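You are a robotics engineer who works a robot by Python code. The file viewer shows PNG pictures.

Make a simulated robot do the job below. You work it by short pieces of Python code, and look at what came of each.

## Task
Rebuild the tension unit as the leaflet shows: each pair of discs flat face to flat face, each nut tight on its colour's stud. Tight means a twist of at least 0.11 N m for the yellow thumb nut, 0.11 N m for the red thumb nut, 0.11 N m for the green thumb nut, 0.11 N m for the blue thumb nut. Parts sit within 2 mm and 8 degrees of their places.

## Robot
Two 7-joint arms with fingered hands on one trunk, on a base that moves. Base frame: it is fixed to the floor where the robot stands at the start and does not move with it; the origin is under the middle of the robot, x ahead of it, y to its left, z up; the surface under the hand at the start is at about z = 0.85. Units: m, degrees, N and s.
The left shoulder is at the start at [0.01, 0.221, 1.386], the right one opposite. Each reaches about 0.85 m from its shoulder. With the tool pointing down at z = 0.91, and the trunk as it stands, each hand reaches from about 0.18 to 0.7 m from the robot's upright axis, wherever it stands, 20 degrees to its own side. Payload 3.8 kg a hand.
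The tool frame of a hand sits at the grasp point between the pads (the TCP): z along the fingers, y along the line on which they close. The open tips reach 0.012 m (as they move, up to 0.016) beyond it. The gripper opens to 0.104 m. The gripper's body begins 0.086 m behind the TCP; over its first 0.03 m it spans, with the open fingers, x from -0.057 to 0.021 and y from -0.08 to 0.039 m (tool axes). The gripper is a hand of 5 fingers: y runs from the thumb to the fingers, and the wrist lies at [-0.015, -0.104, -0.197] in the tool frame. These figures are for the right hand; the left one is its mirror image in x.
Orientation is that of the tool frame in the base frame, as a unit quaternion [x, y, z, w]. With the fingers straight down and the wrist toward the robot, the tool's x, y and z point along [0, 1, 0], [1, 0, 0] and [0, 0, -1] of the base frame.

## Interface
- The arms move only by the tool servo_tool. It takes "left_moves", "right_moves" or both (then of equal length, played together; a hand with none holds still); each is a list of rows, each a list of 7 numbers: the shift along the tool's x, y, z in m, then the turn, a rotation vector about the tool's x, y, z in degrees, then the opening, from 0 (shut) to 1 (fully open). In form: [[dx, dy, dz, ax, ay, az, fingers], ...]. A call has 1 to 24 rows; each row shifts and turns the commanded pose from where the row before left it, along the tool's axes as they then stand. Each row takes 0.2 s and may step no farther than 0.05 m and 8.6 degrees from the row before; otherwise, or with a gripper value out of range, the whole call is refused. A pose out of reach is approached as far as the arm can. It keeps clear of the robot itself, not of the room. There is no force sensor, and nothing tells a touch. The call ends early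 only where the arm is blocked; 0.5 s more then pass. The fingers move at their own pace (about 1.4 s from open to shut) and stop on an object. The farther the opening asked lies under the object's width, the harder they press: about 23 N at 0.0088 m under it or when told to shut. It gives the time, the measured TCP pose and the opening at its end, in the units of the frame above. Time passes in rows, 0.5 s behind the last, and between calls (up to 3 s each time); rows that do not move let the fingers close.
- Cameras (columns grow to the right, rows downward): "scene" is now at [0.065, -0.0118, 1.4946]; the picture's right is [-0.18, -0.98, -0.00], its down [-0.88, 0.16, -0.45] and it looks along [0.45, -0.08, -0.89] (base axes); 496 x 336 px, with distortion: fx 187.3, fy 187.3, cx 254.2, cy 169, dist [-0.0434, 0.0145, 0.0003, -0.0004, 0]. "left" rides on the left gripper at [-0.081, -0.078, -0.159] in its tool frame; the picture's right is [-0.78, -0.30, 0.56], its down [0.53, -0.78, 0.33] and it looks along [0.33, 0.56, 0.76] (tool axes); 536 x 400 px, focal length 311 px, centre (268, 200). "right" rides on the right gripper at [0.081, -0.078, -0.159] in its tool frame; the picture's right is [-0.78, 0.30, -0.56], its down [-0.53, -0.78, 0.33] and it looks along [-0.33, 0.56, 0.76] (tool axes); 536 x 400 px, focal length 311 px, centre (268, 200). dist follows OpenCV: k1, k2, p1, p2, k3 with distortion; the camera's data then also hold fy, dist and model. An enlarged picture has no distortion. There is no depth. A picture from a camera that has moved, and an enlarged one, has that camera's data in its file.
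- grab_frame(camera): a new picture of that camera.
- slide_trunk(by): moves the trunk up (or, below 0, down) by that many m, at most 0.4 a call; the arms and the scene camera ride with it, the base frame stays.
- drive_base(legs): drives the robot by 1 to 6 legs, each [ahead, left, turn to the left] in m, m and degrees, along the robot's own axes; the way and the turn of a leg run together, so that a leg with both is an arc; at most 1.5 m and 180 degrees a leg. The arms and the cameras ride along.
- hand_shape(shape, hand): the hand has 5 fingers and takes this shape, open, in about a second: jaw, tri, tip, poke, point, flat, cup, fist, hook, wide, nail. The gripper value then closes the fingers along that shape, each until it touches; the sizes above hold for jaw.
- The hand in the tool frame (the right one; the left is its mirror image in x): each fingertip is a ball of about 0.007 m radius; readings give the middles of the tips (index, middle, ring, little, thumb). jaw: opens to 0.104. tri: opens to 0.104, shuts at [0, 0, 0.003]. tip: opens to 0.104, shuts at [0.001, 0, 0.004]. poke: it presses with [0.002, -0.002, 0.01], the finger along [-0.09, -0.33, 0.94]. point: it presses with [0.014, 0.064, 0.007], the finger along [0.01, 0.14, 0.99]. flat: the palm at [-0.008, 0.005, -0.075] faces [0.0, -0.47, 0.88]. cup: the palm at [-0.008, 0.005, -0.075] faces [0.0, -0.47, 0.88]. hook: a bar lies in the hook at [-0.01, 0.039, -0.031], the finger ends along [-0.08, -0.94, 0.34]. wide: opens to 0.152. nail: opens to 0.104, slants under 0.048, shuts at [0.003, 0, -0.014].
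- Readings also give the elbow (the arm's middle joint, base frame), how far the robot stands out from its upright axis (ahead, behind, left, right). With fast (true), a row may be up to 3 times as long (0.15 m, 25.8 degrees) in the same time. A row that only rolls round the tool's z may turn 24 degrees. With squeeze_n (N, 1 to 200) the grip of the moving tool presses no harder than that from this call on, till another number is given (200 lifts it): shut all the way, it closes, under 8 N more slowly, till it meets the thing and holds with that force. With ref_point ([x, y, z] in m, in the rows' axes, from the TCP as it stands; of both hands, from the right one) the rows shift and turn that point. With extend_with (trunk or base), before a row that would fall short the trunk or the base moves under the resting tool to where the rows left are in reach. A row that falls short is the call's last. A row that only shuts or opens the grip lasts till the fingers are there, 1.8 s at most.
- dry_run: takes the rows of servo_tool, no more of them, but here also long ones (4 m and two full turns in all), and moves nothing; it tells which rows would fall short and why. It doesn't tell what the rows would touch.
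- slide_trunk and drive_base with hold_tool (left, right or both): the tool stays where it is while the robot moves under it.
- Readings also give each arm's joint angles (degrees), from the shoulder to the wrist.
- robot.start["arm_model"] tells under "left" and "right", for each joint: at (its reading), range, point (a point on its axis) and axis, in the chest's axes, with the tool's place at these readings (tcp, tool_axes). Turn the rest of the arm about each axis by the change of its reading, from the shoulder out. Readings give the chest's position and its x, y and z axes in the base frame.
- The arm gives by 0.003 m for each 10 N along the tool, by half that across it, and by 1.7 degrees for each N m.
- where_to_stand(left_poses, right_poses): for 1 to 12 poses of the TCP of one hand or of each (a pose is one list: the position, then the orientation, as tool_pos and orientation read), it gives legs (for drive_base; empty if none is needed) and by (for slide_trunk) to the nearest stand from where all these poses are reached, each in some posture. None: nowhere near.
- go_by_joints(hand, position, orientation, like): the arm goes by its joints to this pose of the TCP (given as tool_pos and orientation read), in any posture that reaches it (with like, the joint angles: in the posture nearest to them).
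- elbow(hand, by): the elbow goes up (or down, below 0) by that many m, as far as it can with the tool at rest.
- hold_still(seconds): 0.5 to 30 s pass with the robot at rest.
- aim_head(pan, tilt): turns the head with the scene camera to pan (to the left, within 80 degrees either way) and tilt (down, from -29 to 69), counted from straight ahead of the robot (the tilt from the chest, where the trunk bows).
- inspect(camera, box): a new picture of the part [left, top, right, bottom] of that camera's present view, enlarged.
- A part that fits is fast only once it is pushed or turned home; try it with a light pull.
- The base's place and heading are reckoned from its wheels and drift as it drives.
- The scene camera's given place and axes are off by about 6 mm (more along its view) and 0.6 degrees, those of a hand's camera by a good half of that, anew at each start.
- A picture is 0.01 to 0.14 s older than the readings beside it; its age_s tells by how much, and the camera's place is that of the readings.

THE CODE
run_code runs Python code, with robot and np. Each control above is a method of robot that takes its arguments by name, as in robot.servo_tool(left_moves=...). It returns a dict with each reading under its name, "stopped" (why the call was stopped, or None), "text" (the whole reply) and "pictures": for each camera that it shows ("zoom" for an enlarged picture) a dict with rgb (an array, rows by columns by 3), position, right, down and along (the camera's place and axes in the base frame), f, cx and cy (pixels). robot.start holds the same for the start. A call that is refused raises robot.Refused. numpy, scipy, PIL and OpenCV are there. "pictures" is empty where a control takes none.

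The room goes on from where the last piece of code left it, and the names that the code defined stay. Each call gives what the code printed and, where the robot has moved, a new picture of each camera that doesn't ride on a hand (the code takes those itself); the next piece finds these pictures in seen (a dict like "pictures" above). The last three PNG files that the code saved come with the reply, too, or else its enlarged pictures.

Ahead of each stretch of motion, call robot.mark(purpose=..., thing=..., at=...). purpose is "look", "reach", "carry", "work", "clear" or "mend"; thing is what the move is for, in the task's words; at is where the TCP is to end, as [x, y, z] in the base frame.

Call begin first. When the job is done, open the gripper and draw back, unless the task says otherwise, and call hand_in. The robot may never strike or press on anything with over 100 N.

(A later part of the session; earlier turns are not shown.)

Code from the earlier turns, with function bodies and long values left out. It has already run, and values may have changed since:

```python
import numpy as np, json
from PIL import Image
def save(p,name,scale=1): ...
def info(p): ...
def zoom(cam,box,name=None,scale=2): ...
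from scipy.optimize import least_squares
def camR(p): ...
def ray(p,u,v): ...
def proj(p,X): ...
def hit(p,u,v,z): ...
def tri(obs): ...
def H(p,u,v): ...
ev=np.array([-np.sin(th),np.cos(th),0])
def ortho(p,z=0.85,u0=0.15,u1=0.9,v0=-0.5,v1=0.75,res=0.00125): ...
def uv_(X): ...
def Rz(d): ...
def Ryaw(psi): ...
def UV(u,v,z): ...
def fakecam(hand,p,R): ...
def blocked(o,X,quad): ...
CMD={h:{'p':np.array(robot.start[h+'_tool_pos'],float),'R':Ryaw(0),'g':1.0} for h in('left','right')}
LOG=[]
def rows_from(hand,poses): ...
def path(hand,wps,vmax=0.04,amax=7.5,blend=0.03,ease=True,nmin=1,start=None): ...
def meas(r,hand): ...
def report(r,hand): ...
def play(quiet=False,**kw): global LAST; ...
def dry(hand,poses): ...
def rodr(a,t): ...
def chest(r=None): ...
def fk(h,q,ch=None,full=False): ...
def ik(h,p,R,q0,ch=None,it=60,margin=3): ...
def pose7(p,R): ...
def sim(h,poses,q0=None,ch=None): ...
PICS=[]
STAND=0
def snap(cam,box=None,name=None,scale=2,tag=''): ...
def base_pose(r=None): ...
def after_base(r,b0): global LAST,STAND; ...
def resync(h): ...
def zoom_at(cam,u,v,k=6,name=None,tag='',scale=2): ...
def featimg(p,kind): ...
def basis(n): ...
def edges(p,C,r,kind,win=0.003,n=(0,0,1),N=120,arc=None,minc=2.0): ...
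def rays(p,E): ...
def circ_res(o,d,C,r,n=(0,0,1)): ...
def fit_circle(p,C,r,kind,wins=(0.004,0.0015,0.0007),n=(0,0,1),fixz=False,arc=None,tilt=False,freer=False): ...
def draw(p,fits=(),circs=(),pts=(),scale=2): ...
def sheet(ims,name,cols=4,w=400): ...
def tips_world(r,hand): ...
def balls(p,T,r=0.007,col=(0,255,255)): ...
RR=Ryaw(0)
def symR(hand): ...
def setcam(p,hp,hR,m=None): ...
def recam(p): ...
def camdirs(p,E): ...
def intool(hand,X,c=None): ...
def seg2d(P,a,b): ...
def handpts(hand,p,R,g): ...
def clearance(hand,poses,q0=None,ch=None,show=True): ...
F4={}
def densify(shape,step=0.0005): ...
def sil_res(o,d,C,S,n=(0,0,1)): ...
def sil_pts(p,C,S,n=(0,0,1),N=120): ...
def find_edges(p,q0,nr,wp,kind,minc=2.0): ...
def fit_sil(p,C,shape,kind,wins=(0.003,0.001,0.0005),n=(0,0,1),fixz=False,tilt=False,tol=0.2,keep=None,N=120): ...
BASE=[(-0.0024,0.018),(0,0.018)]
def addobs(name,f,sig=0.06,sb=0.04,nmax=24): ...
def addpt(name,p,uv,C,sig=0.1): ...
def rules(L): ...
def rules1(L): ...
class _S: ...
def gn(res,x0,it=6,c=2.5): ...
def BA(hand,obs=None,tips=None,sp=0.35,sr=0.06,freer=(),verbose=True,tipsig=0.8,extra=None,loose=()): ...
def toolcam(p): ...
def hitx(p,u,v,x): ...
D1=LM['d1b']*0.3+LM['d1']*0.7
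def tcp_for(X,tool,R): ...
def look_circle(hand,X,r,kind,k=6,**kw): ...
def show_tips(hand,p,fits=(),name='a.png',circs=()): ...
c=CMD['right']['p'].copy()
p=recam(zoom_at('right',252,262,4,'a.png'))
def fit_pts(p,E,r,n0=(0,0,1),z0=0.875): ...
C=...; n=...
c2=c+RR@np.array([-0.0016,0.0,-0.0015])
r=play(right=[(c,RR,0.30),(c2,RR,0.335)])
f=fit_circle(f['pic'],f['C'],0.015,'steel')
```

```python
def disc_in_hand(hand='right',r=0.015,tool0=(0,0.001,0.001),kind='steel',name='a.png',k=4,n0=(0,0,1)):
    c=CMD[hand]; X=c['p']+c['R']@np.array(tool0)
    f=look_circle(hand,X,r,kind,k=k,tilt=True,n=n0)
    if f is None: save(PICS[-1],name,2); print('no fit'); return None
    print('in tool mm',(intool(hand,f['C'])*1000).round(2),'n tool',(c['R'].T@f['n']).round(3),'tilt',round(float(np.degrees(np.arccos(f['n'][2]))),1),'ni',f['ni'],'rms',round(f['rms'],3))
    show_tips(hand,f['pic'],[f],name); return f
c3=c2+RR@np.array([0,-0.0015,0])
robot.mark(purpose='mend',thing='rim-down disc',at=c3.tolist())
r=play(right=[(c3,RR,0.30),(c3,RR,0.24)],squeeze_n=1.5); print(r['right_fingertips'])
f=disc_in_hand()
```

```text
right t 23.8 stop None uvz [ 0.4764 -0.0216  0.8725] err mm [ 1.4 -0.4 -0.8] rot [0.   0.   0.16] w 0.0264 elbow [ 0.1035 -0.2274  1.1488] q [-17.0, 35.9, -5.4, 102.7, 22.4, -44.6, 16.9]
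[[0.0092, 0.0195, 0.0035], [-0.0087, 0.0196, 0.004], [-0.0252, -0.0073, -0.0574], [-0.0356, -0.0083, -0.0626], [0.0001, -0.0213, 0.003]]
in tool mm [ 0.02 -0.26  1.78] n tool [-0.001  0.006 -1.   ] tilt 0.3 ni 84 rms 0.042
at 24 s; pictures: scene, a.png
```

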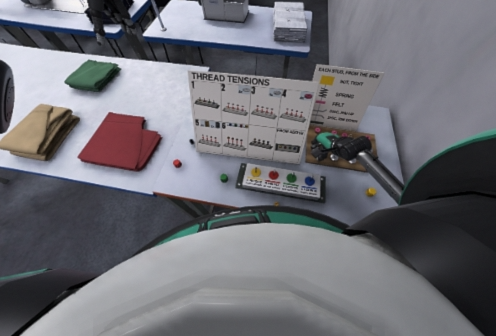

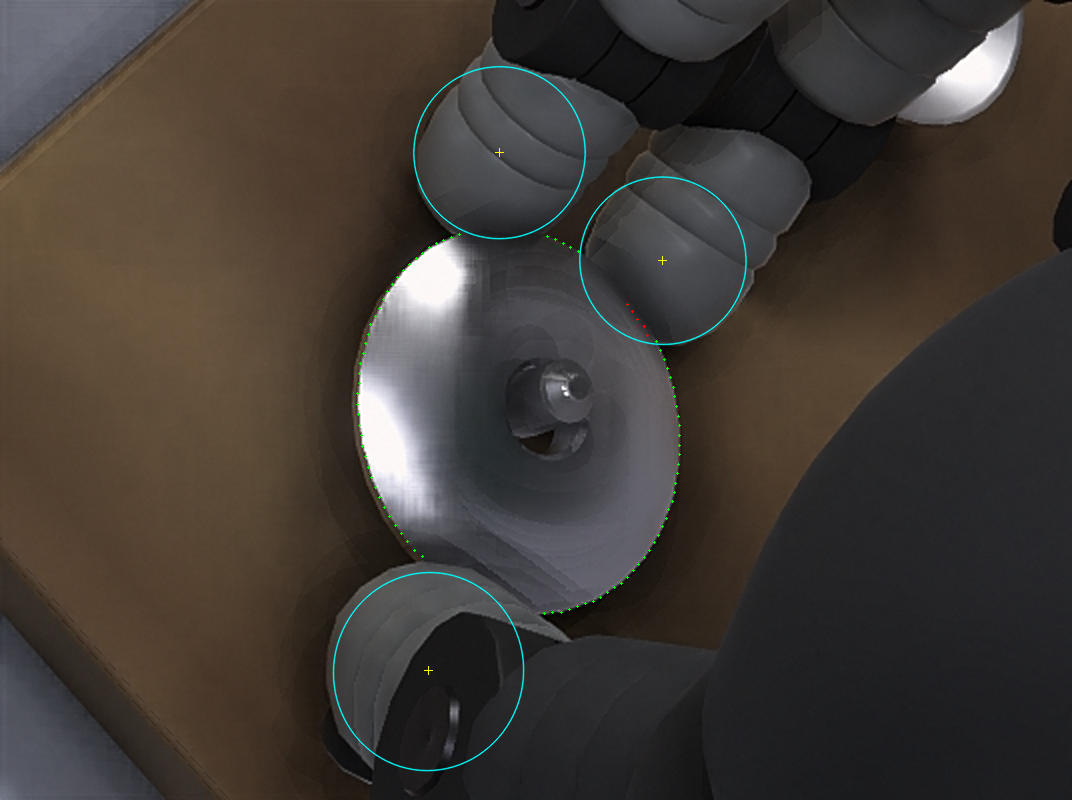

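```python
robot.mark(purpose='carry',thing='rim-down disc to the yellow stud',at=UV(0.346,0.2,0.903).tolist())
c4=c3+RR@np.array([0,0.001,0])
r=play(right=[(c4+[0,0,z],RR,0.24) for z in (0.003,0.008,0.015)]); print(r['right_fingertips'])
f=disc_in_hand()
```

```text
right t 24.9 stop None uvz [ 0.4763 -0.0197  0.8887] err mm [0.3 1.1 0.4] rot [0.   0.   0.16] w 0.0235 elbow [ 0.1034 -0.2329  1.1534] q [-17.6, 36.8, -4.3, 105.5, 23.0, -46.8, 17.4]
[[0.0089, 0.0179, 0.0038], [-0.0092, 0.0192, 0.0039], [-0.0252, -0.0073, -0.0574], [-0.0363, -0.0081, -0.0636], [0.0001, -0.0213, 0.003]]
in tool mm [-0.26 -0.3   2.68] n tool [-0.002 -0.005 -1.   ] tilt 0.3 ni 84 rms 0.052
at 25 s; pictures: scene, a.png
```

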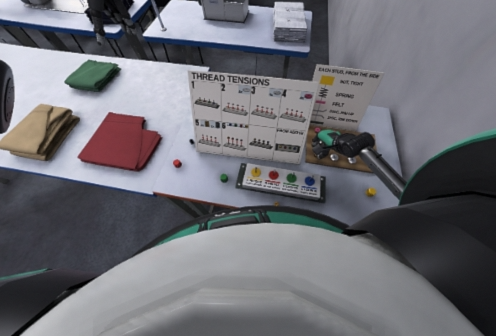

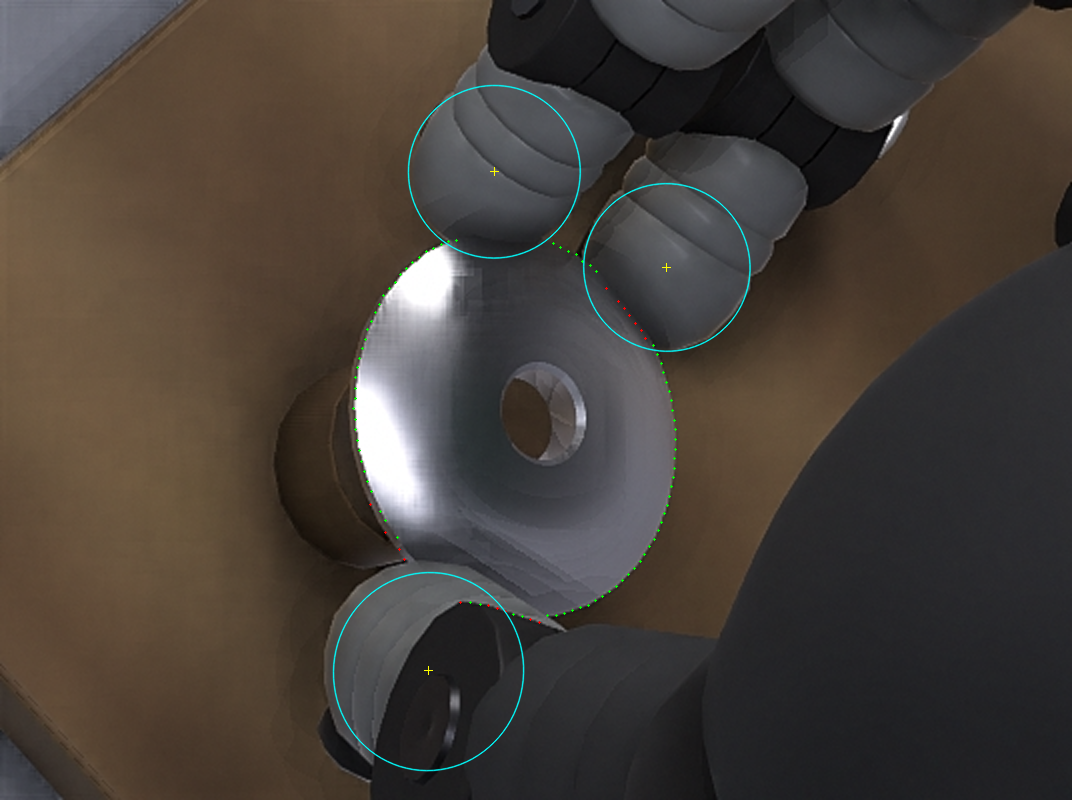

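```python
c=CMD['right']['p']; G=0.24
pl=path('right',[(c+[0,0,0.035],RR,G),(UV(0.385,0.015,0.965),RR,G),(UV(0.347,0.2015,0.962),RR,G)],vmax=0.04,blend=0.03)
b=clearance('right',pl); assert min(b[k][0] for k in('wall','L1','L2'))>0.008
r=play(right=pl); print(r['right_fingertips'])
f=disc_in_hand(k=3,tool0=(0,0,0.003))
```

```text
right clear {'wall': (0.071, 2, 38), 'L1': (0.027, 1, 6), 'L2': (0.14, 0, 1), 'ik': 0} q end [-12.  12. -32. 123. -17. -75.  34.]
right t 27.5 stop None uvz [0.3477 0.2029 0.9627] err mm [0.7 1.4 0.7] rot [0.   0.   0.16] w 0.0233 elbow [ 0.064  -0.1073  1.0969] q [-12.2, 11.8, -31.5, 122.7, -16.9, -75.1, 34.0]
[[0.0089, 0.0179, 0.0038], [-0.0092, 0.0192, 0.0039], [-0.0253, -0.0066, -0.0562], [-0.0359, -0.0083, -0.0624], [0.0001, -0.0213, 0.003]]
in tool mm [-0.58 -0.12  4.58] n tool [ 0.11   0.073 -0.991] tilt 7.6 ni 34 rms 0.105
at 27 s; pictures: scene, a.png
```

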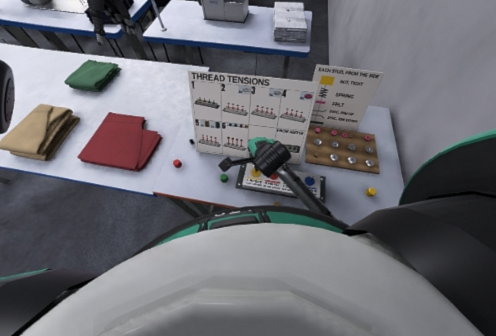

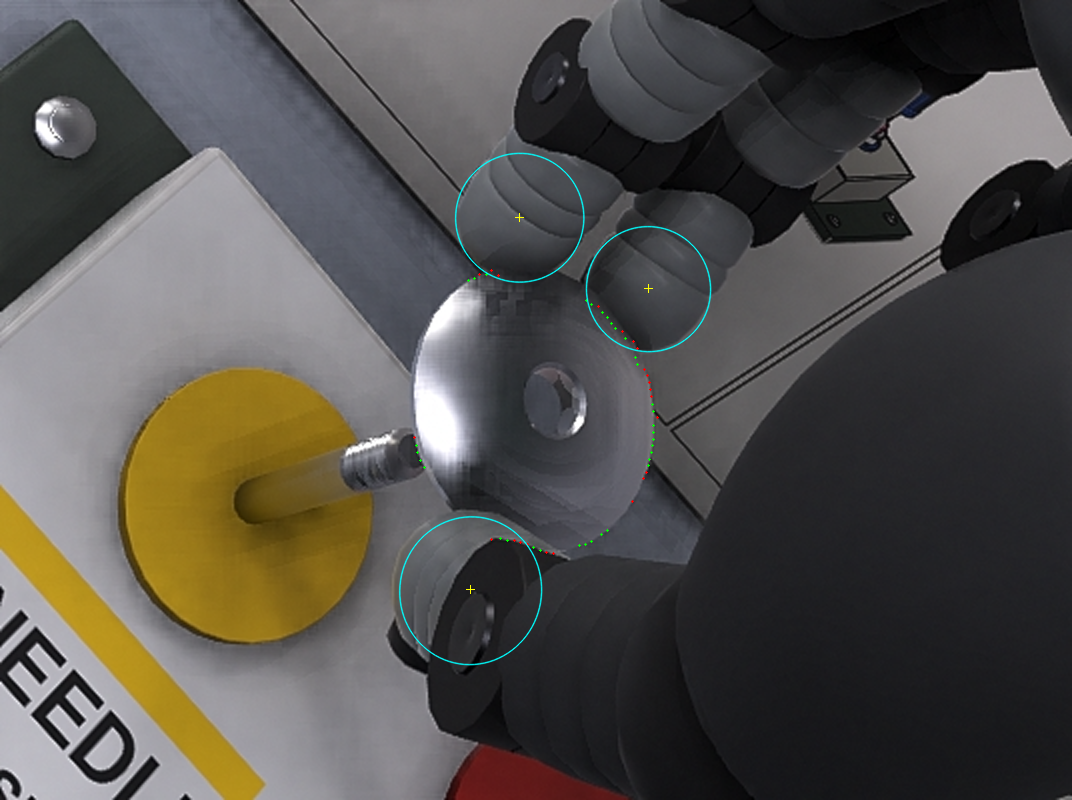

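```python
f=disc_in_hand(k=6,tool0=(-0.0003,-0.0003,0.0027),kind='rgb') if False else None
X=CMD['right']['p']+RR@np.array([-0.0003,-0.0003,0.0027])
fd=look_circle('right',X,0.015,'rgb',k=6,wins=(0.0005,0.0004),tilt=True); print(intool('right',fd['C'])*1000,RR.T@fd['n'],fd['ni'],fd['rms'])
Image.fromarray(draw(fd['pic'],[fd])).save('a.png')
def cur_cam(hand): return setcam({'cam':hand,'f':310.8,'cx':268.,'cy':200.},CMD[hand]['p'],CMD[hand]['R'])
Yb=UV(0.3475,0.2015,0.8897); q=proj(cur_cam('right'),Yb+[0,0,0.008]); pY=recam(zoom_at('right',*q,5.5))
fY=fit_sil(pY,Yb,BASE,'sat'); print(uv_(fY['C']),fY['ni'],fY['rms'])
Image.fromarray(draw(pY,[fY])).save('b.png')
def stud_width(p,Cb,z0,z1,r=0.003,kind='rgb',N=25):
    o=np.array(p['position']); a=np.cross([0,0,1],Cb-o); a/=np.linalg.norm(a); out=[]
    for s in(1,-1):
        P=Cb+s*r*a+np.linspace(z0,z1,N)[:,None]*np.array([0,0,1]); q=proj(p,P); t=q[-1]-q[0]; nr=np.array([t[1],-t[0]])/np.linalg.norm(t); nr*=np.sign((proj(p,P[0]+s*1e-3*a)-q[0])@nr)
        E=find_edges(p,q,np.tile(nr,(N,1)),5,kind,1.0); o_,d=rays(p,E); b=np.cross(a,[0,0,1]); tt=((Cb-o)@b)/(d@b); out.append(((o+d*tt[:,None]-Cb)@a)*1000)
    return [(round(float(np.median(x)),3),round(float(np.std(x)),3),len(x)) for x in out]
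for nm,F in(('Y now',fY),):
    for z in((0.005,0.015),(0.015,0.027),(0.031,0.037)): print(nm,z,stud_width(F['pic'],F['C'],*z))
for k in 'YR':
    p=recam(F4[k]['pic']); F=fit_sil(p,F4[k]['C']*[1,1,0]+[0,0,0.8897],BASE,'rgb' if k!='Y' else 'sat'); print(k,uv_(F['C']))
    for z in((0.005,0.015),(0.015,0.027),(0.031,0.037)): print(k,z,stud_width(p,F['C'],*z))
    o,d=ray(p,*{'Y':(711/2,311/2),'R':(776/2,404/2)}[k]); t=((F['C']-o)[:2]@d[:2])/(d[:2]@d[:2]); print('top',uv_(o+d*t),(o+d*t-F['C'])*1000)
```

```text
[-0.5026 -0.3131  3.2926] [-0.0052 -0.0164 -0.9999] 98 0.054136120510826426
[0.3463 0.2007 0.8897] 110 0.04418317741394965
Y now (0.005, 0.015) [(3.006, 0.019, 25), (-3.015, 0.022, 25)]
Y now (0.015, 0.027) [(2.993, 0.018, 25), (-3.054, 0.026, 25)]
Y now (0.031, 0.037) [(2.687, 0.102, 25), (-3.044, 0.157, 25)]
Y [0.3476 0.2016 0.8897]
Y (0.005, 0.015) [(3.034, 0.032, 25), (-3.028, 0.03, 25)]
Y (0.015, 0.027) [(2.993, 0.02, 25), (-3.097, 0.124, 25)]
Y (0.031, 0.037) [(2.669, 0.11, 25), (-3.067, 0.029, 25)]
top [0.3476 0.2015 0.9328] [-0.087  -0.0848 43.0792]
R [0.3474 0.1365 0.8895]
R (0.005, 0.015) [(3.024, 0.013, 25), (-3.003, 0.032, 25)]
R (0.015, 0.027) [(2.979, 0.059, 25), (-3.045, 0.058, 25)]
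R (0.031, 0.037) [(2.502, 0.054, 25), (-3.014, 0.022, 25)]
top [0.3474 0.1364 0.9324] [-0.0452 -0.0168 42.8824]
at 27 s; pictures: a.png, b.png
```

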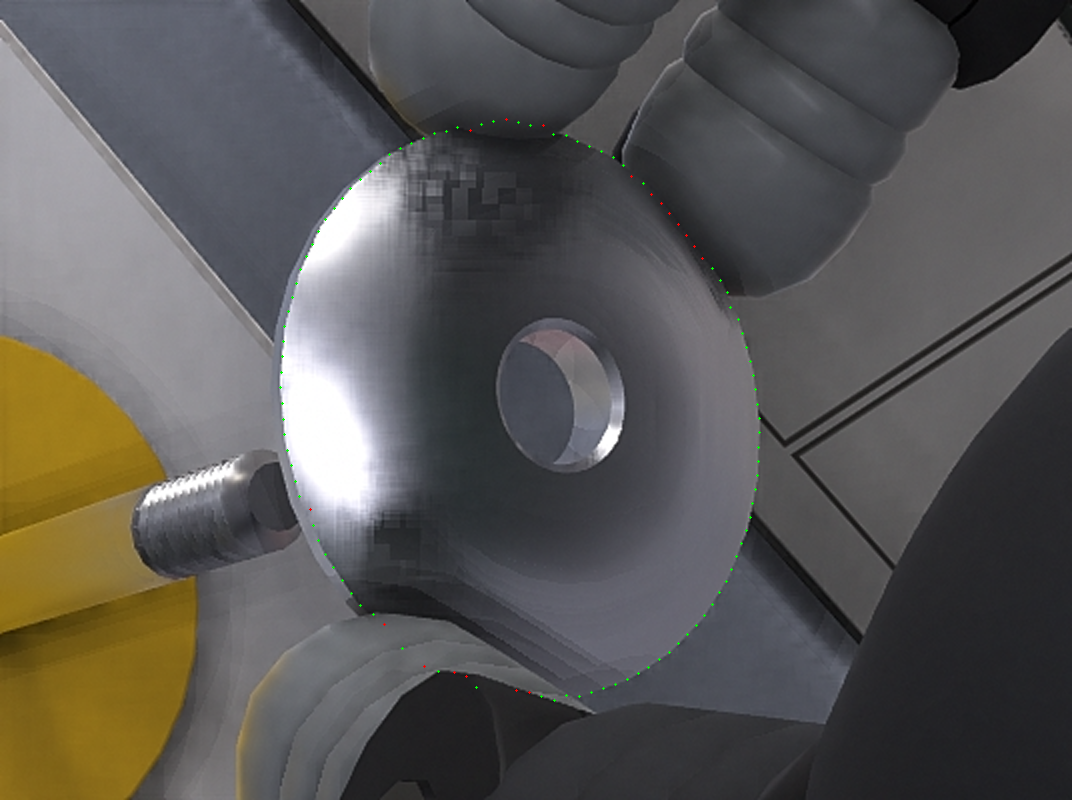

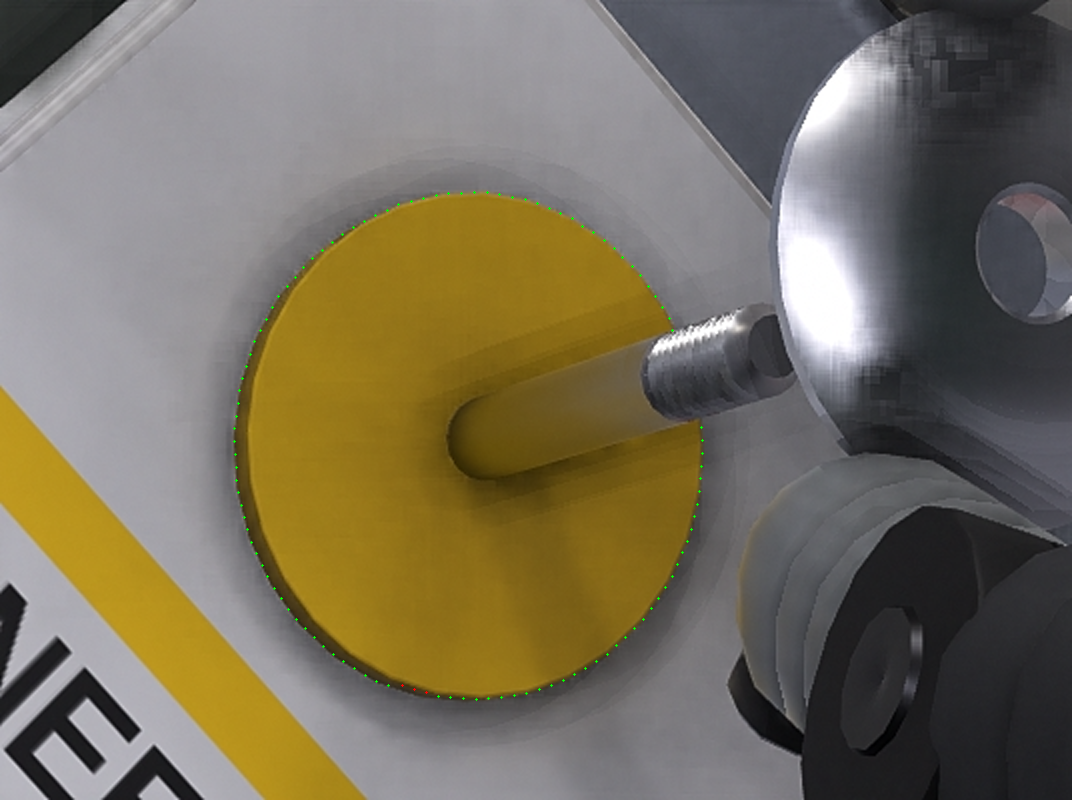

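```python
STUDH=0.043
STUD={k:UV(0.3474,0.2015-0.065*i,0.8897) for i,k in enumerate('YRGB')}
def stud_now(hand,k,name=None,guess=None,zoomk=5):
    X=STUD[k] if guess is None else guess; q=proj(cur_cam(hand),X+[0,0,0.008]); p=recam(zoom_at(hand,*q,zoomk))
    f=fit_sil(p,X,BASE,'sat',wins=(0.003,0.001,0.0005))
    print('stud',k,uv_(f['C']),'ni',f['ni'],'rms',round(f['rms'],3),'vs map',((uv_(f['C'])-uv_(STUD[k]))*1000).round(1))
    if name: Image.fromarray(draw(p,[f],circs=[(f['C']+[0,0,STUDH],0.0019),(f['C']+[0,0,STUDH-0.0011],0.003)])).save(name)
    return f
hd=np.array([-0.0004,-0.0003,0.003])
tp=tcp_for(fY['C']+[0,0,STUDH+0.0008+0.003],hd,RR)
r=play(right=path('right',[(tp,RR,G)],vmax=0.014))
fY=stud_now('right','Y','a.png')
X=CMD['right']['p']+RR@hd
fd=look_circle('right',X,0.015,'rgb',k=6,wins=(0.0005,0.0004),tilt=True); print(intool('right',fd['C'])*1000,RR.T@fd['n'],fd['ni'],fd['rms'])
Image.fromarray(draw(fd['pic'],[fd])).save('b.png')
print('stud top - disc (tool, mm)',RR.T@(fY['C']+[0,0,STUDH]-fd['C'])*1000)
```

```text
right t 28.6 stop None uvz [0.3464 0.2019 0.9396] err mm [0.  0.7 0.1] rot [0.   0.   0.16] w 0.0233 elbow [ 0.0584 -0.1123  1.0997] q [-13.2, 12.2, -31.4, 119.5, -17.5, -71.1, 35.3]
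stud Y [0.3462 0.2016 0.8902] ni 80 rms 0.045 vs map [-1.2  0.1  0.5]
[-0.5525 -0.2597  3.386 ] [-0.0042 -0.0159 -0.9999] 93 0.06350210305701734
stud top - disc (tool, mm) [1.0235 0.1858 2.8957]
at 29 s; pictures: scene, a.png, b.png
```

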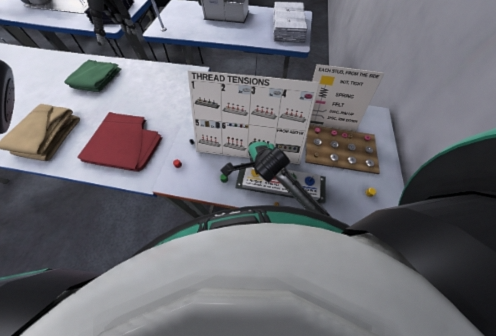

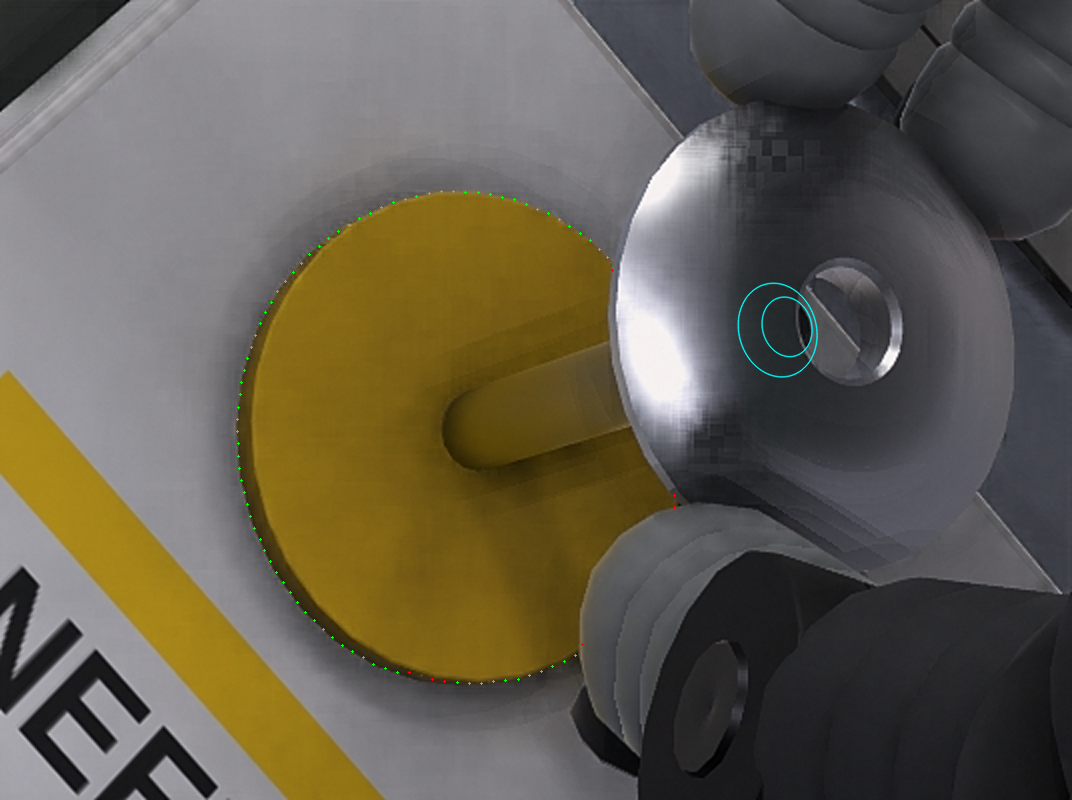

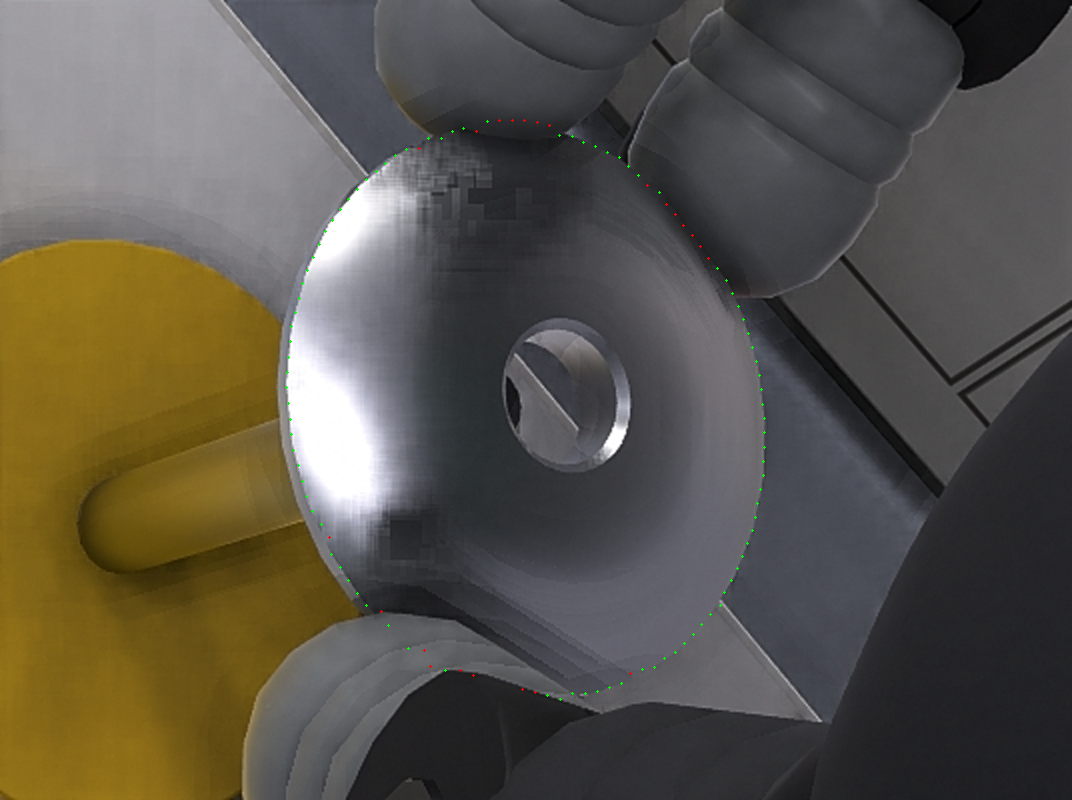

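```python
c=CMD['right']['p']+RR@np.array([0.0009,0.0002,0])
r=play(right=[(c-[0,0,z],RR,G) for z in (0.0015,0.004,0.008,0.012)]); print(r['right_fingertips'])
fY=stud_now('right','Y','a.png')
X=CMD['right']['p']+RR@hd
fd=look_circle('right',X,0.015,'rgb',k=6,wins=(0.0008,0.0004),tilt=True); print(intool('right',fd['C'])*1000,RR.T@fd['n'],fd['ni'],fd['rms'])
Image.fromarray(draw(fd['pic'],[fd])).save('b.png')
print('stud top - disc (tool, mm)',RR.T@(fY['C']+[0,0,STUDH]-fd['C'])*1000)
```

```text
right t 29.9 stop None uvz [0.3457 0.2036 0.9272] err mm [-0.6  1.5 -0.3] rot [0.   0.   0.16] w 0.0232 elbow [ 0.0604 -0.1137  1.0973] q [-13.5, 12.1, -31.6, 117.5, -18.1, -69.1, 36.2]
[[0.0098, 0.0193, 0.0048], [-0.0095, 0.0196, 0.0043], [-0.0245, -0.0067, -0.0549], [-0.0364, -0.0081, -0.062], [-0.0002, -0.02, 0.0021]]
stud Y [0.3471 0.2014 0.8905] ni 70 rms 0.05 vs map [-0.3 -0.1  0.8]
[-1.8685  1.2986  6.0535] [ 0.0139 -0.034  -0.9993] 60 0.09882004065498934
stud top - disc (tool, mm) [  0.9554  -0.8168 -12.0876]
at 30 s; pictures: scene, a.png, b.png
```

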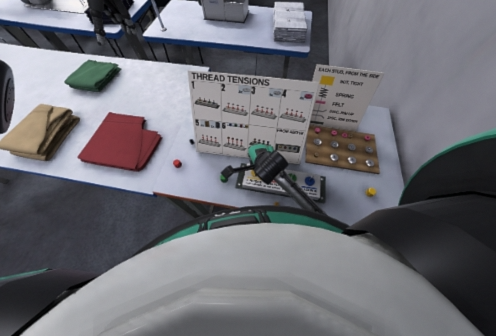

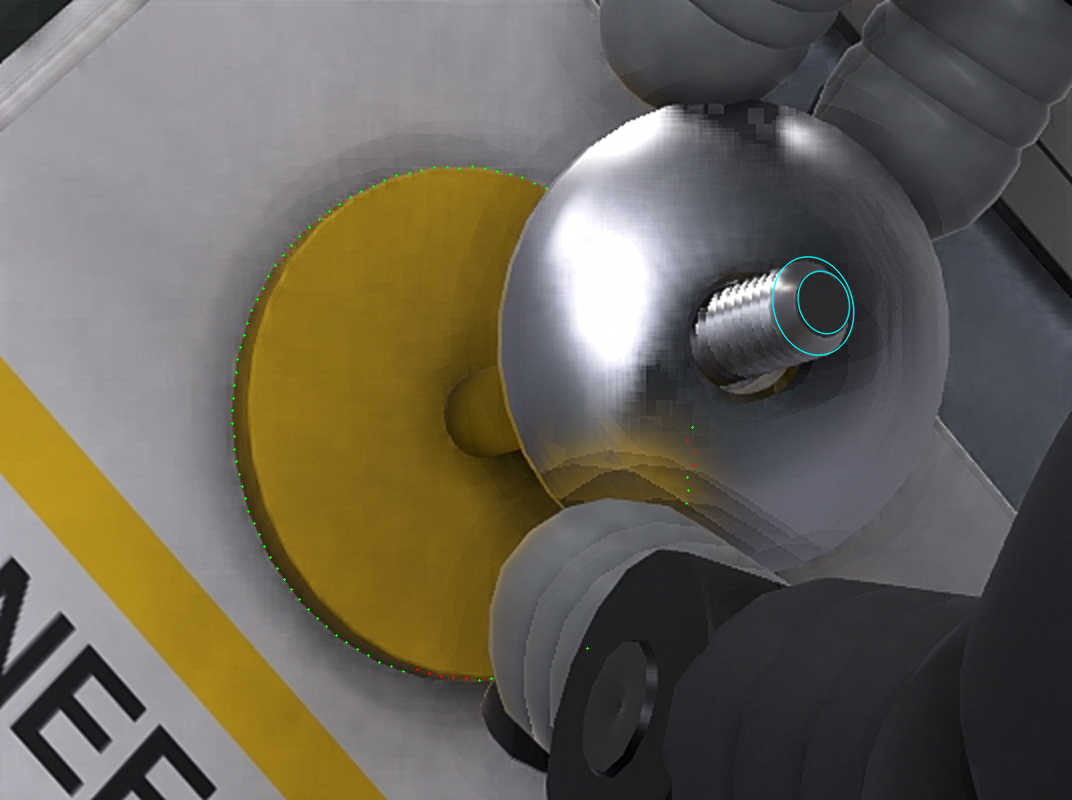

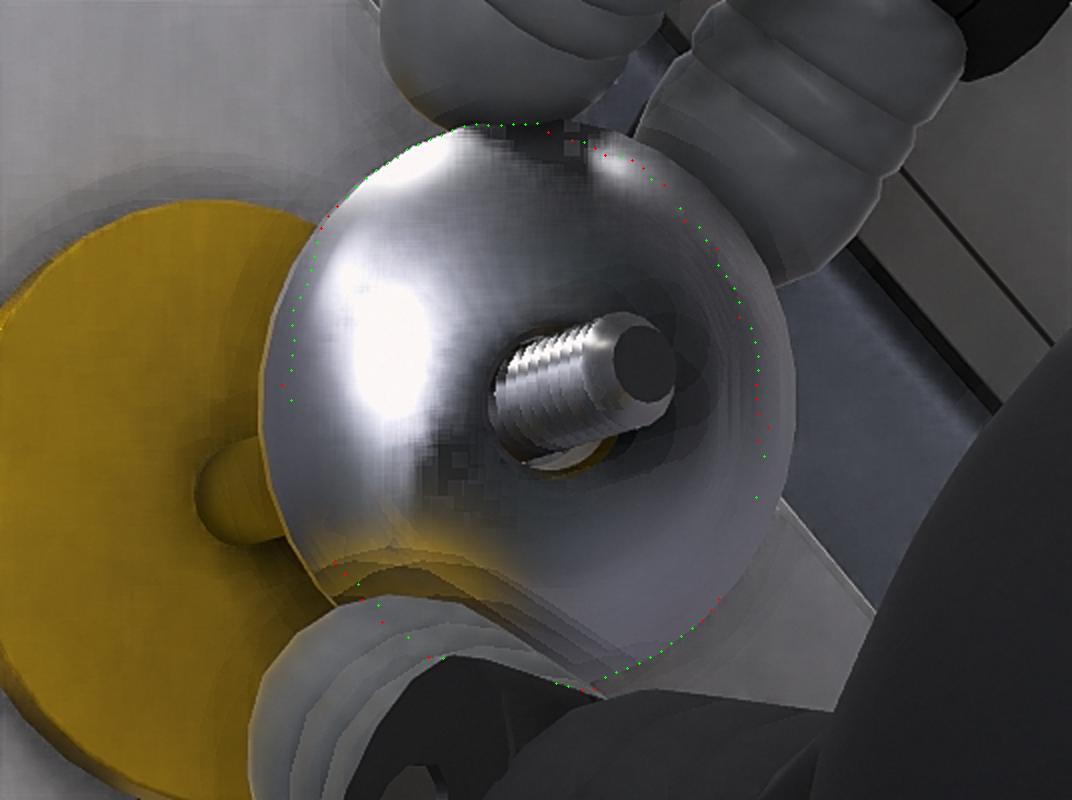

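```python
c=CMD['right']['p'].copy()
r=play(right=[(c-[0,0,0.002],RR,0.30),(c-[0,0,0.004],RR,0.38)])
q=proj(cur_cam('right'),STUD['Y']+[0,0,0.012]); p=recam(zoom_at('right',*q,4.5))
fY=fit_sil(p,STUD['Y'],BASE,'sat'); print(uv_(fY['C']),fY['ni'])
fd=fit_circle(p,fY['C']+[0,0,0.0008],0.015,'rgb',wins=(0.001,0.0005),fixz=True,tilt=True); print((fd['C']-fY['C'])*1000,fd['n'],fd['ni'])
Image.fromarray(draw(p,[fd])).save('a.png')
```

```text
right t 30.7 stop None uvz [0.3463 0.2027 0.9226] err mm [ 0.   0.6 -0.9] rot [0.   0.   0.16] w 0.0367 elbow [ 0.0612 -0.113   1.0977] q [-13.5, 12.1, -31.6, 116.8, -18.2, -68.3, 36.4]
[0.3467 0.2012 0.8907] 97
[ 0.5291 -0.1161  0.8   ] [-0.0023  0.0009  1.    ] 105
at 31 s; pictures: scene, a.png
```

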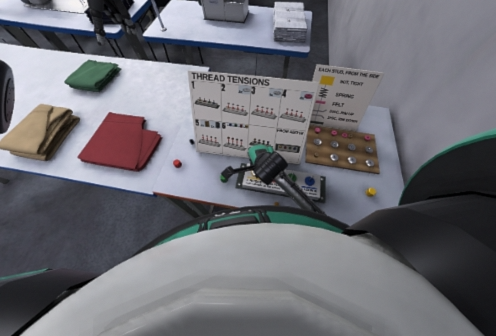

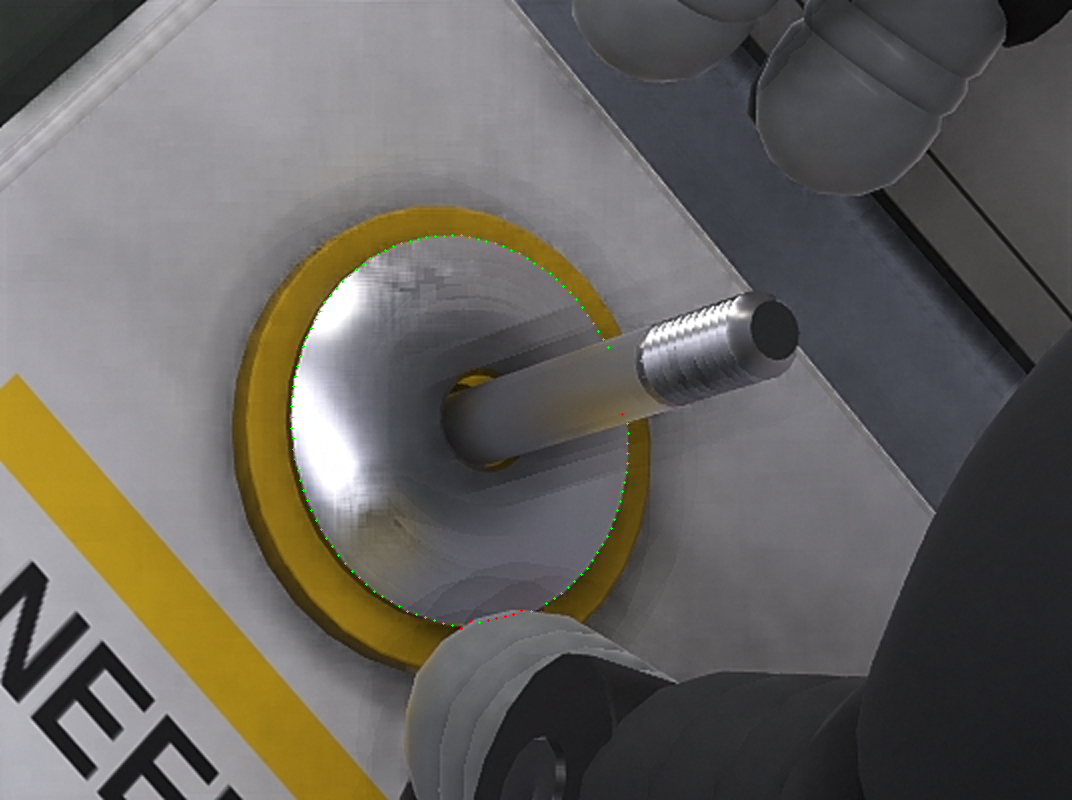

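```python
PEG={}
for i in range(4):
    PEG['d%d'%(i+1)]=UV(0.4762-0.0002*i,-0.0212-0.07*i,0.8706); PEG['u%d'%(i+1)]=UV(0.5362-0.0002*i,-0.0214-0.07*i,0.8738)
def safe(hand,pl,m=0.008,wall=0.02):
    b=clearance(hand,pl); assert min(b[k][0] for k in('L1','L2'))>m and b['wall'][0]>wall and b['ik']<0.002,'too close'
def to_peg_path(X,tool,R,g=0.38,hover=0.014,via=None):
    c=CMD['right']['p']; gp=tcp_for(X,tool,R); R0=CMD['right']['R']
    w=[(np.r_[c[:2],0.965],R0,g)]
    if via is None and c@ev>0.04: via=UV(0.385,0.01,0.965)
    if via is not None: w.append((via,R,g))
    w+=[(gp+[0,0,0.055],R,g),(gp+[0,0,hover],R,g)]
    return path('right',w,vmax=0.045,blend=0.025),gp
for k in('d2','d3','d4'):
    pl,gp=to_peg_path(PEG[k],(0,0,0.002),RR); print(k,len(pl)); clearance('right',pl)
```

```text
d2 11
right clear {'wall': (0.036, 8, 38), 'L1': (0.049, 6, 5), 'L2': (0.125, 10, 1), 'ik': 0.0001} q end [-25.  45.   2. 103.  35. -39.  13.]
d3 13
right clear {'wall': (0.009, 10, 38), 'L1': (0.056, 6, 5), 'L2': (0.125, 12, 1), 'ik': 0.0001} q end [-34.  54.   7.  98.  50. -30.   4.]
d4 14
right clear {'wall': (-0.011, 11, 38), 'L1': (0.057, 5, 1), 'L2': (0.13, 13, 1), 'ik': 0.0001} q end [-42.  63.  10.  90.  76. -20. -13.]
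at 31 s; pictures: none, as the robot has not moved
```

```python
pl,gp=to_peg_path(PEG['d2'],(0,0,0.002),RR,hover=0.05); safe('right',pl)
robot.mark(purpose='reach',thing='second rim-down disc',at=gp.tolist())
r=play(right=pl)
f=look_circle('right',PEG['d2'],0.015,'steel'); print(uv_(f['C']),f['ni']); before=intool('right',f['C'])
ch0=chest()
r=robot.drive_base(legs=[[0.024,0.066,0]],hold_tool='right'); LAST=r; STAND+=1
LOG.append(({h:dict(CMD[h]) for h in CMD},{k:v for k,v in r.items() if k!='pictures'}))
report(r,'right'); print(r['chest position'],r['chest axes'],r['right_orientation'],r['left_tool_pos'])
f=look_circle('right',PEG['d2'],0.015,'steel',k=4,wins=(0.006,0.002,0.0007)); print(uv_(f['C']),f['ni'],(intool('right',f['C'])-before)*1000); Image.fromarray(draw(f['pic'],[f])).save('a.png')
```

```text
right clear {'wall': (0.036, 10, 38), 'L1': (0.05, 6, 5), 'L2': (0.141, 10, 1), 'ik': 0.0001} q end [-29.  48.   6. 109.  37. -43.  15.]
right t 33.4 stop None uvz [ 0.4768 -0.0909  0.9216] err mm [ 0.8  0.3 -1. ] rot [ 0.08 -0.08  0.16] w 0.037 elbow [ 0.0991 -0.2843  1.2014] q [-28.1, 47.9, 6.2, 108.6, 36.9, -42.9, 14.2]
[ 0.4755 -0.0911  0.8713] 120
right t 35.6 stop None uvz [ 0.477  -0.092   0.9219] err mm [ 1.  -0.8 -0.7] rot [0. 0. 0.] w 0.037 elbow [ 0.0917 -0.2388  1.2365] q [-38.1, 54.1, 14.7, 103.6, 51.6, -34.8, 4.5]
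[0.0436, 0.205, 1.3858] [[1.0, -0.0003, 0.0], [0.0003, 1.0, 0.0008], [0.0, -0.0008, 1.0]] [0.707, 0.707, 0.0, 0.0] [0.7234, 0.4562, 1.2295]
[ 0.4755 -0.0905  0.8721] 120 [ 0.6461  0.1938 -0.7784]
at 36 s; pictures: scene, a.png
```

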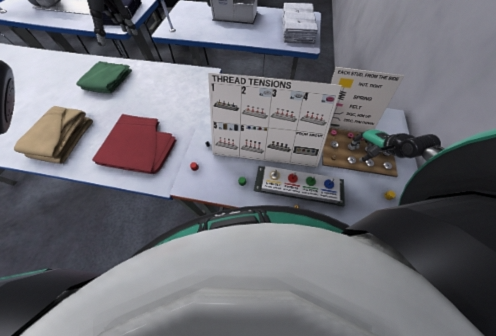

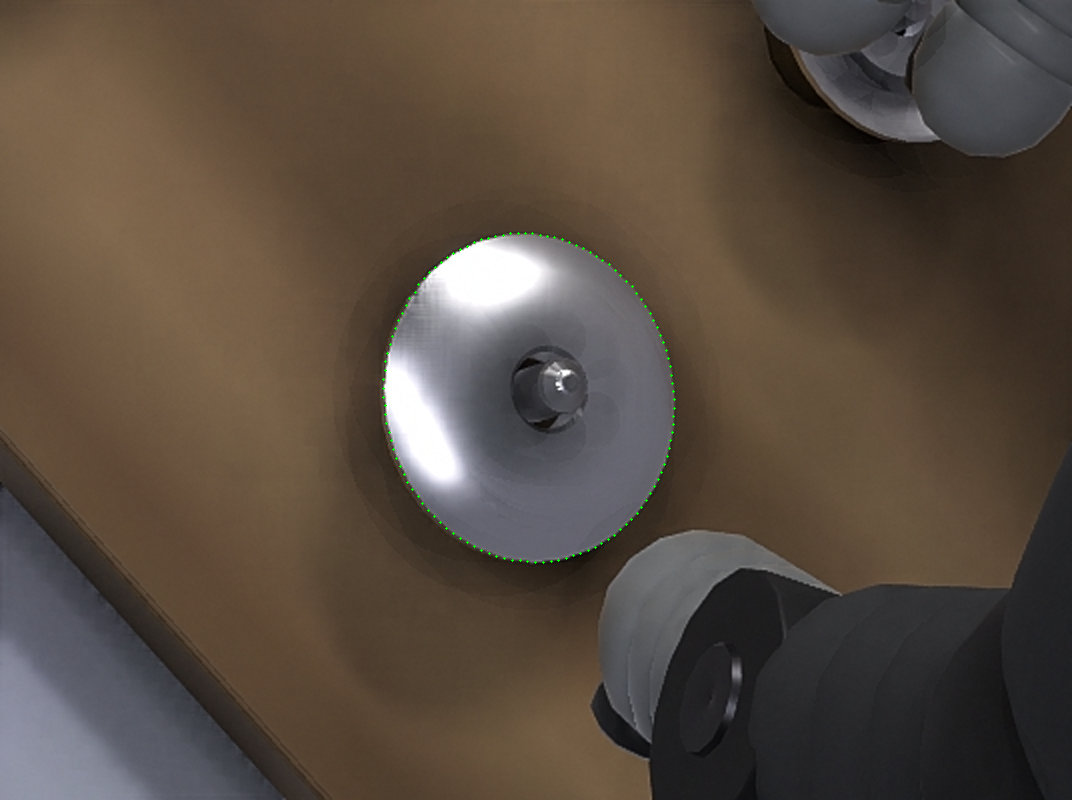

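```python
resync('left')
def descend_to(X,tool,g,hand='right',vmax=0.016):
    R=CMD[hand]['R']; return play(**{hand:path(hand,[(tcp_for(X,tool,R),R,g)],vmax=vmax)})
r=descend_to(f['C'],(0,0,0.002),0.36,vmax=0.02)
f=look_circle('right',f['C'],0.015,'steel',k=5); print(intool('right',f['C'])*1000,uv_(f['C']),f['ni']); show_tips('right',f['pic'],[f])
```

```text
right t 37.7 stop None uvz [ 0.4767 -0.0909  0.873 ] err mm [ 1.2 -0.4 -1.1] rot [0. 0. 0.] w 0.0374 elbow [ 0.098  -0.224   1.2177] q [-31.1, 51.6, 5.7, 95.3, 50.8, -29.6, 1.2]
[-0.1547  0.6986  2.3786] [ 0.4762 -0.0904  0.8717] 120
at 38 s; pictures: scene, a.png
```

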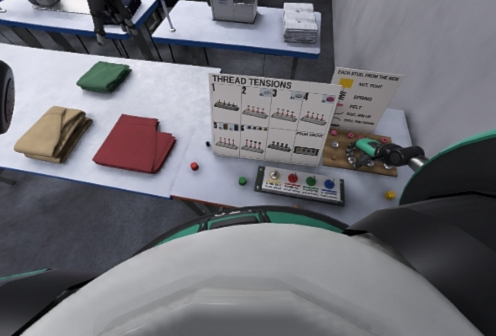

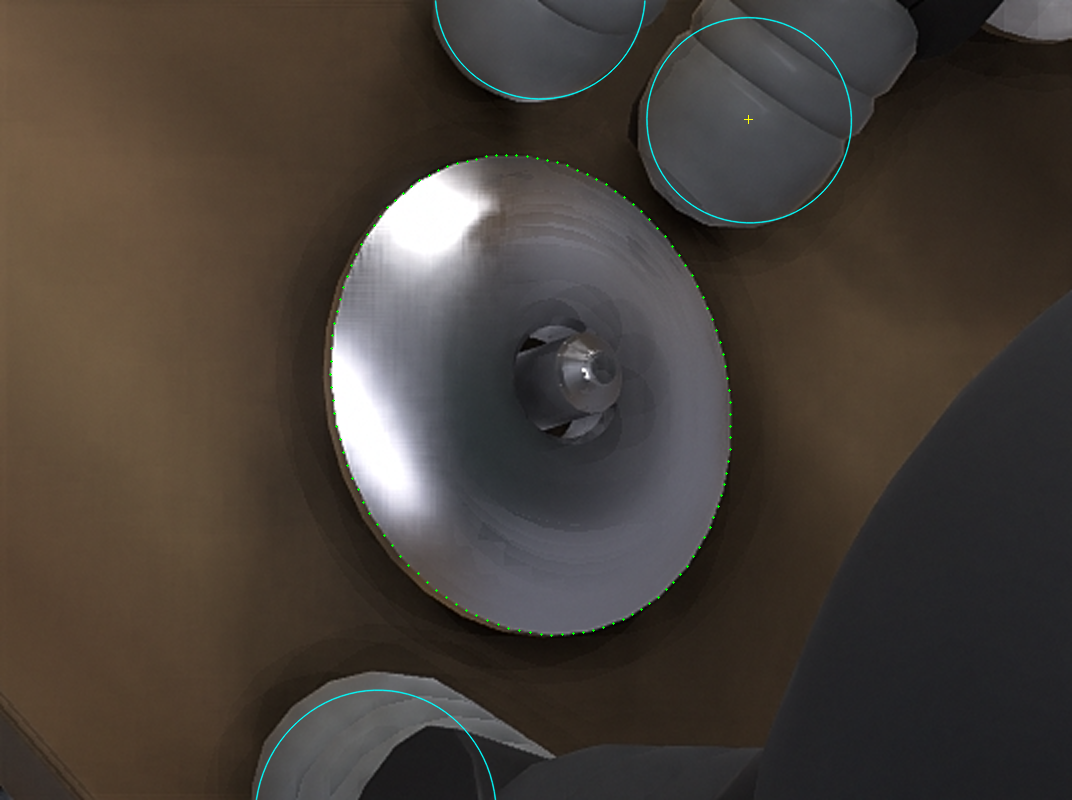

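```python
def close_on(G,r_=0.015,kind='steel',z=0.002,hand='right',name='a.png',trim=(0,0,0),sq=1.5):
    R=CMD[hand]['R']; c=CMD[hand]['p']+R@np.array(trim); g0=CMD[hand]['g']
    r=play(**{hand:[(c,R,(g0+G)/2),(c,R,G)]},squeeze_n=sq); print(r[hand+'_fingertips'])
    return disc_in_hand(hand,r_,(0,0,z),kind,name)
def carry_path(k,hd,G,R=None,above=0.005,via=UV(0.385,-0.005,0.968),ylift=0.001):
    c=CMD['right']['p']; R0=CMD['right']['R']; R=R0 if R is None else R; c=c+R0@np.array([0,ylift,0])
    pl=[(c+[0,0,z],R0,G) for z in (0.003,0.008,0.016)]
    tp=tcp_for(STUD[k]+[0,0,STUDH+above],hd,R)
    w=[(np.r_[c[:2],max(c[2]+0.06,0.935)],R0,G)]+([(via,R,G)] if via is not None else [])+[(tp+[0,0,0.028],R,G),(tp,R,G)]
    return pl+path('right',w,vmax=0.04,blend=0.02,start={'p':pl[-1][0],'R':R0,'g':G})
def held_disc(hd,hand='right',name='b.png',r_=0.015,kind='rgb'):
    X=CMD[hand]['p']+CMD[hand]['R']@hd
    fd=look_circle(hand,X,r_,kind,k=6,wins=(0.0007,0.0004),tilt=True)
    print('held',(intool(hand,fd['C'])*1000).round(2),(CMD[hand]['R'].T@fd['n']).round(3),fd['ni'],round(fd['rms'],3))
    Image.fromarray(draw(fd['pic'],[fd])).save(name); return fd
def check_align(k,hd,hand='right'):
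    fs=stud_now(hand,k,'c.png'); fd=held_disc(hd,hand)
    d=CMD[hand]['R'].T@(fs['C']+[0,0,STUDH]-fd['C']); print('stud top - part (tool mm)',(d*1000).round(2)); return d,fs,fd
G=0.24
f=close_on(G)
assert f is not None and f['n'][2]>np.cos(np.radians(4)) and f['ni']>60
hd=intool('right',f['C'])+[0,0,0.0005]
pl=carry_path('R',hd,G); safe('right',pl)
robot.mark(purpose='carry',thing='rim-down disc to the red stud',at=(STUD['R']+[0,0,0.035]).tolist())
r=play(right=pl)
d,fs,fd=check_align('R',hd)
```

```text
right t 39.2 stop None uvz [ 0.477  -0.091   0.8732] err mm [ 1.5 -0.5 -0.9] rot [0. 0. 0.] w 0.0253 elbow [ 0.1017 -0.2263  1.2175] q [-31.1, 51.6, 5.7, 95.3, 50.8, -29.6, 1.3]
[[0.0086, 0.0194, 0.0038], [-0.0091, 0.0208, 0.004], [-0.0245, -0.0067, -0.0549], [-0.0364, -0.0081, -0.062], [0.0001, -0.0211, 0.0032]]
in tool mm [ 0.05 -0.1   2.25] n tool [-0.002  0.004 -1.   ] tilt 0.3 ni 90 rms 0.042
right clear {'wall': (0.078, 4, 38), 'L1': (0.065, 6, 6), 'L2': (0.127, 0, 1), 'ik': 0.0002} q end [-32.  28. -12. 132.  -2. -60.  31.]
right t 42.5 stop None uvz [0.3477 0.1359 0.9382] err mm [ 0.2 -0.6 -2.3] rot [-0.16  0.    0.  ] w 0.0222 elbow [ 0.0145 -0.1407  1.1445] q [-32.4, 25.6, -10.7, 131.4, -1.7, -59.9, 28.4]
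stud R [0.3466 0.1375 0.8918] ni 81 rms 0.049 vs map [-0.8  1.   2.1]
held [-0.28  0.05  3.74] [-0.003  0.013 -1.   ] 95 0.057
stud top - part (tool mm) [ 1.53 -0.55  1.87]
at 42 s; pictures: scene, a.png, c.png, b.png
```

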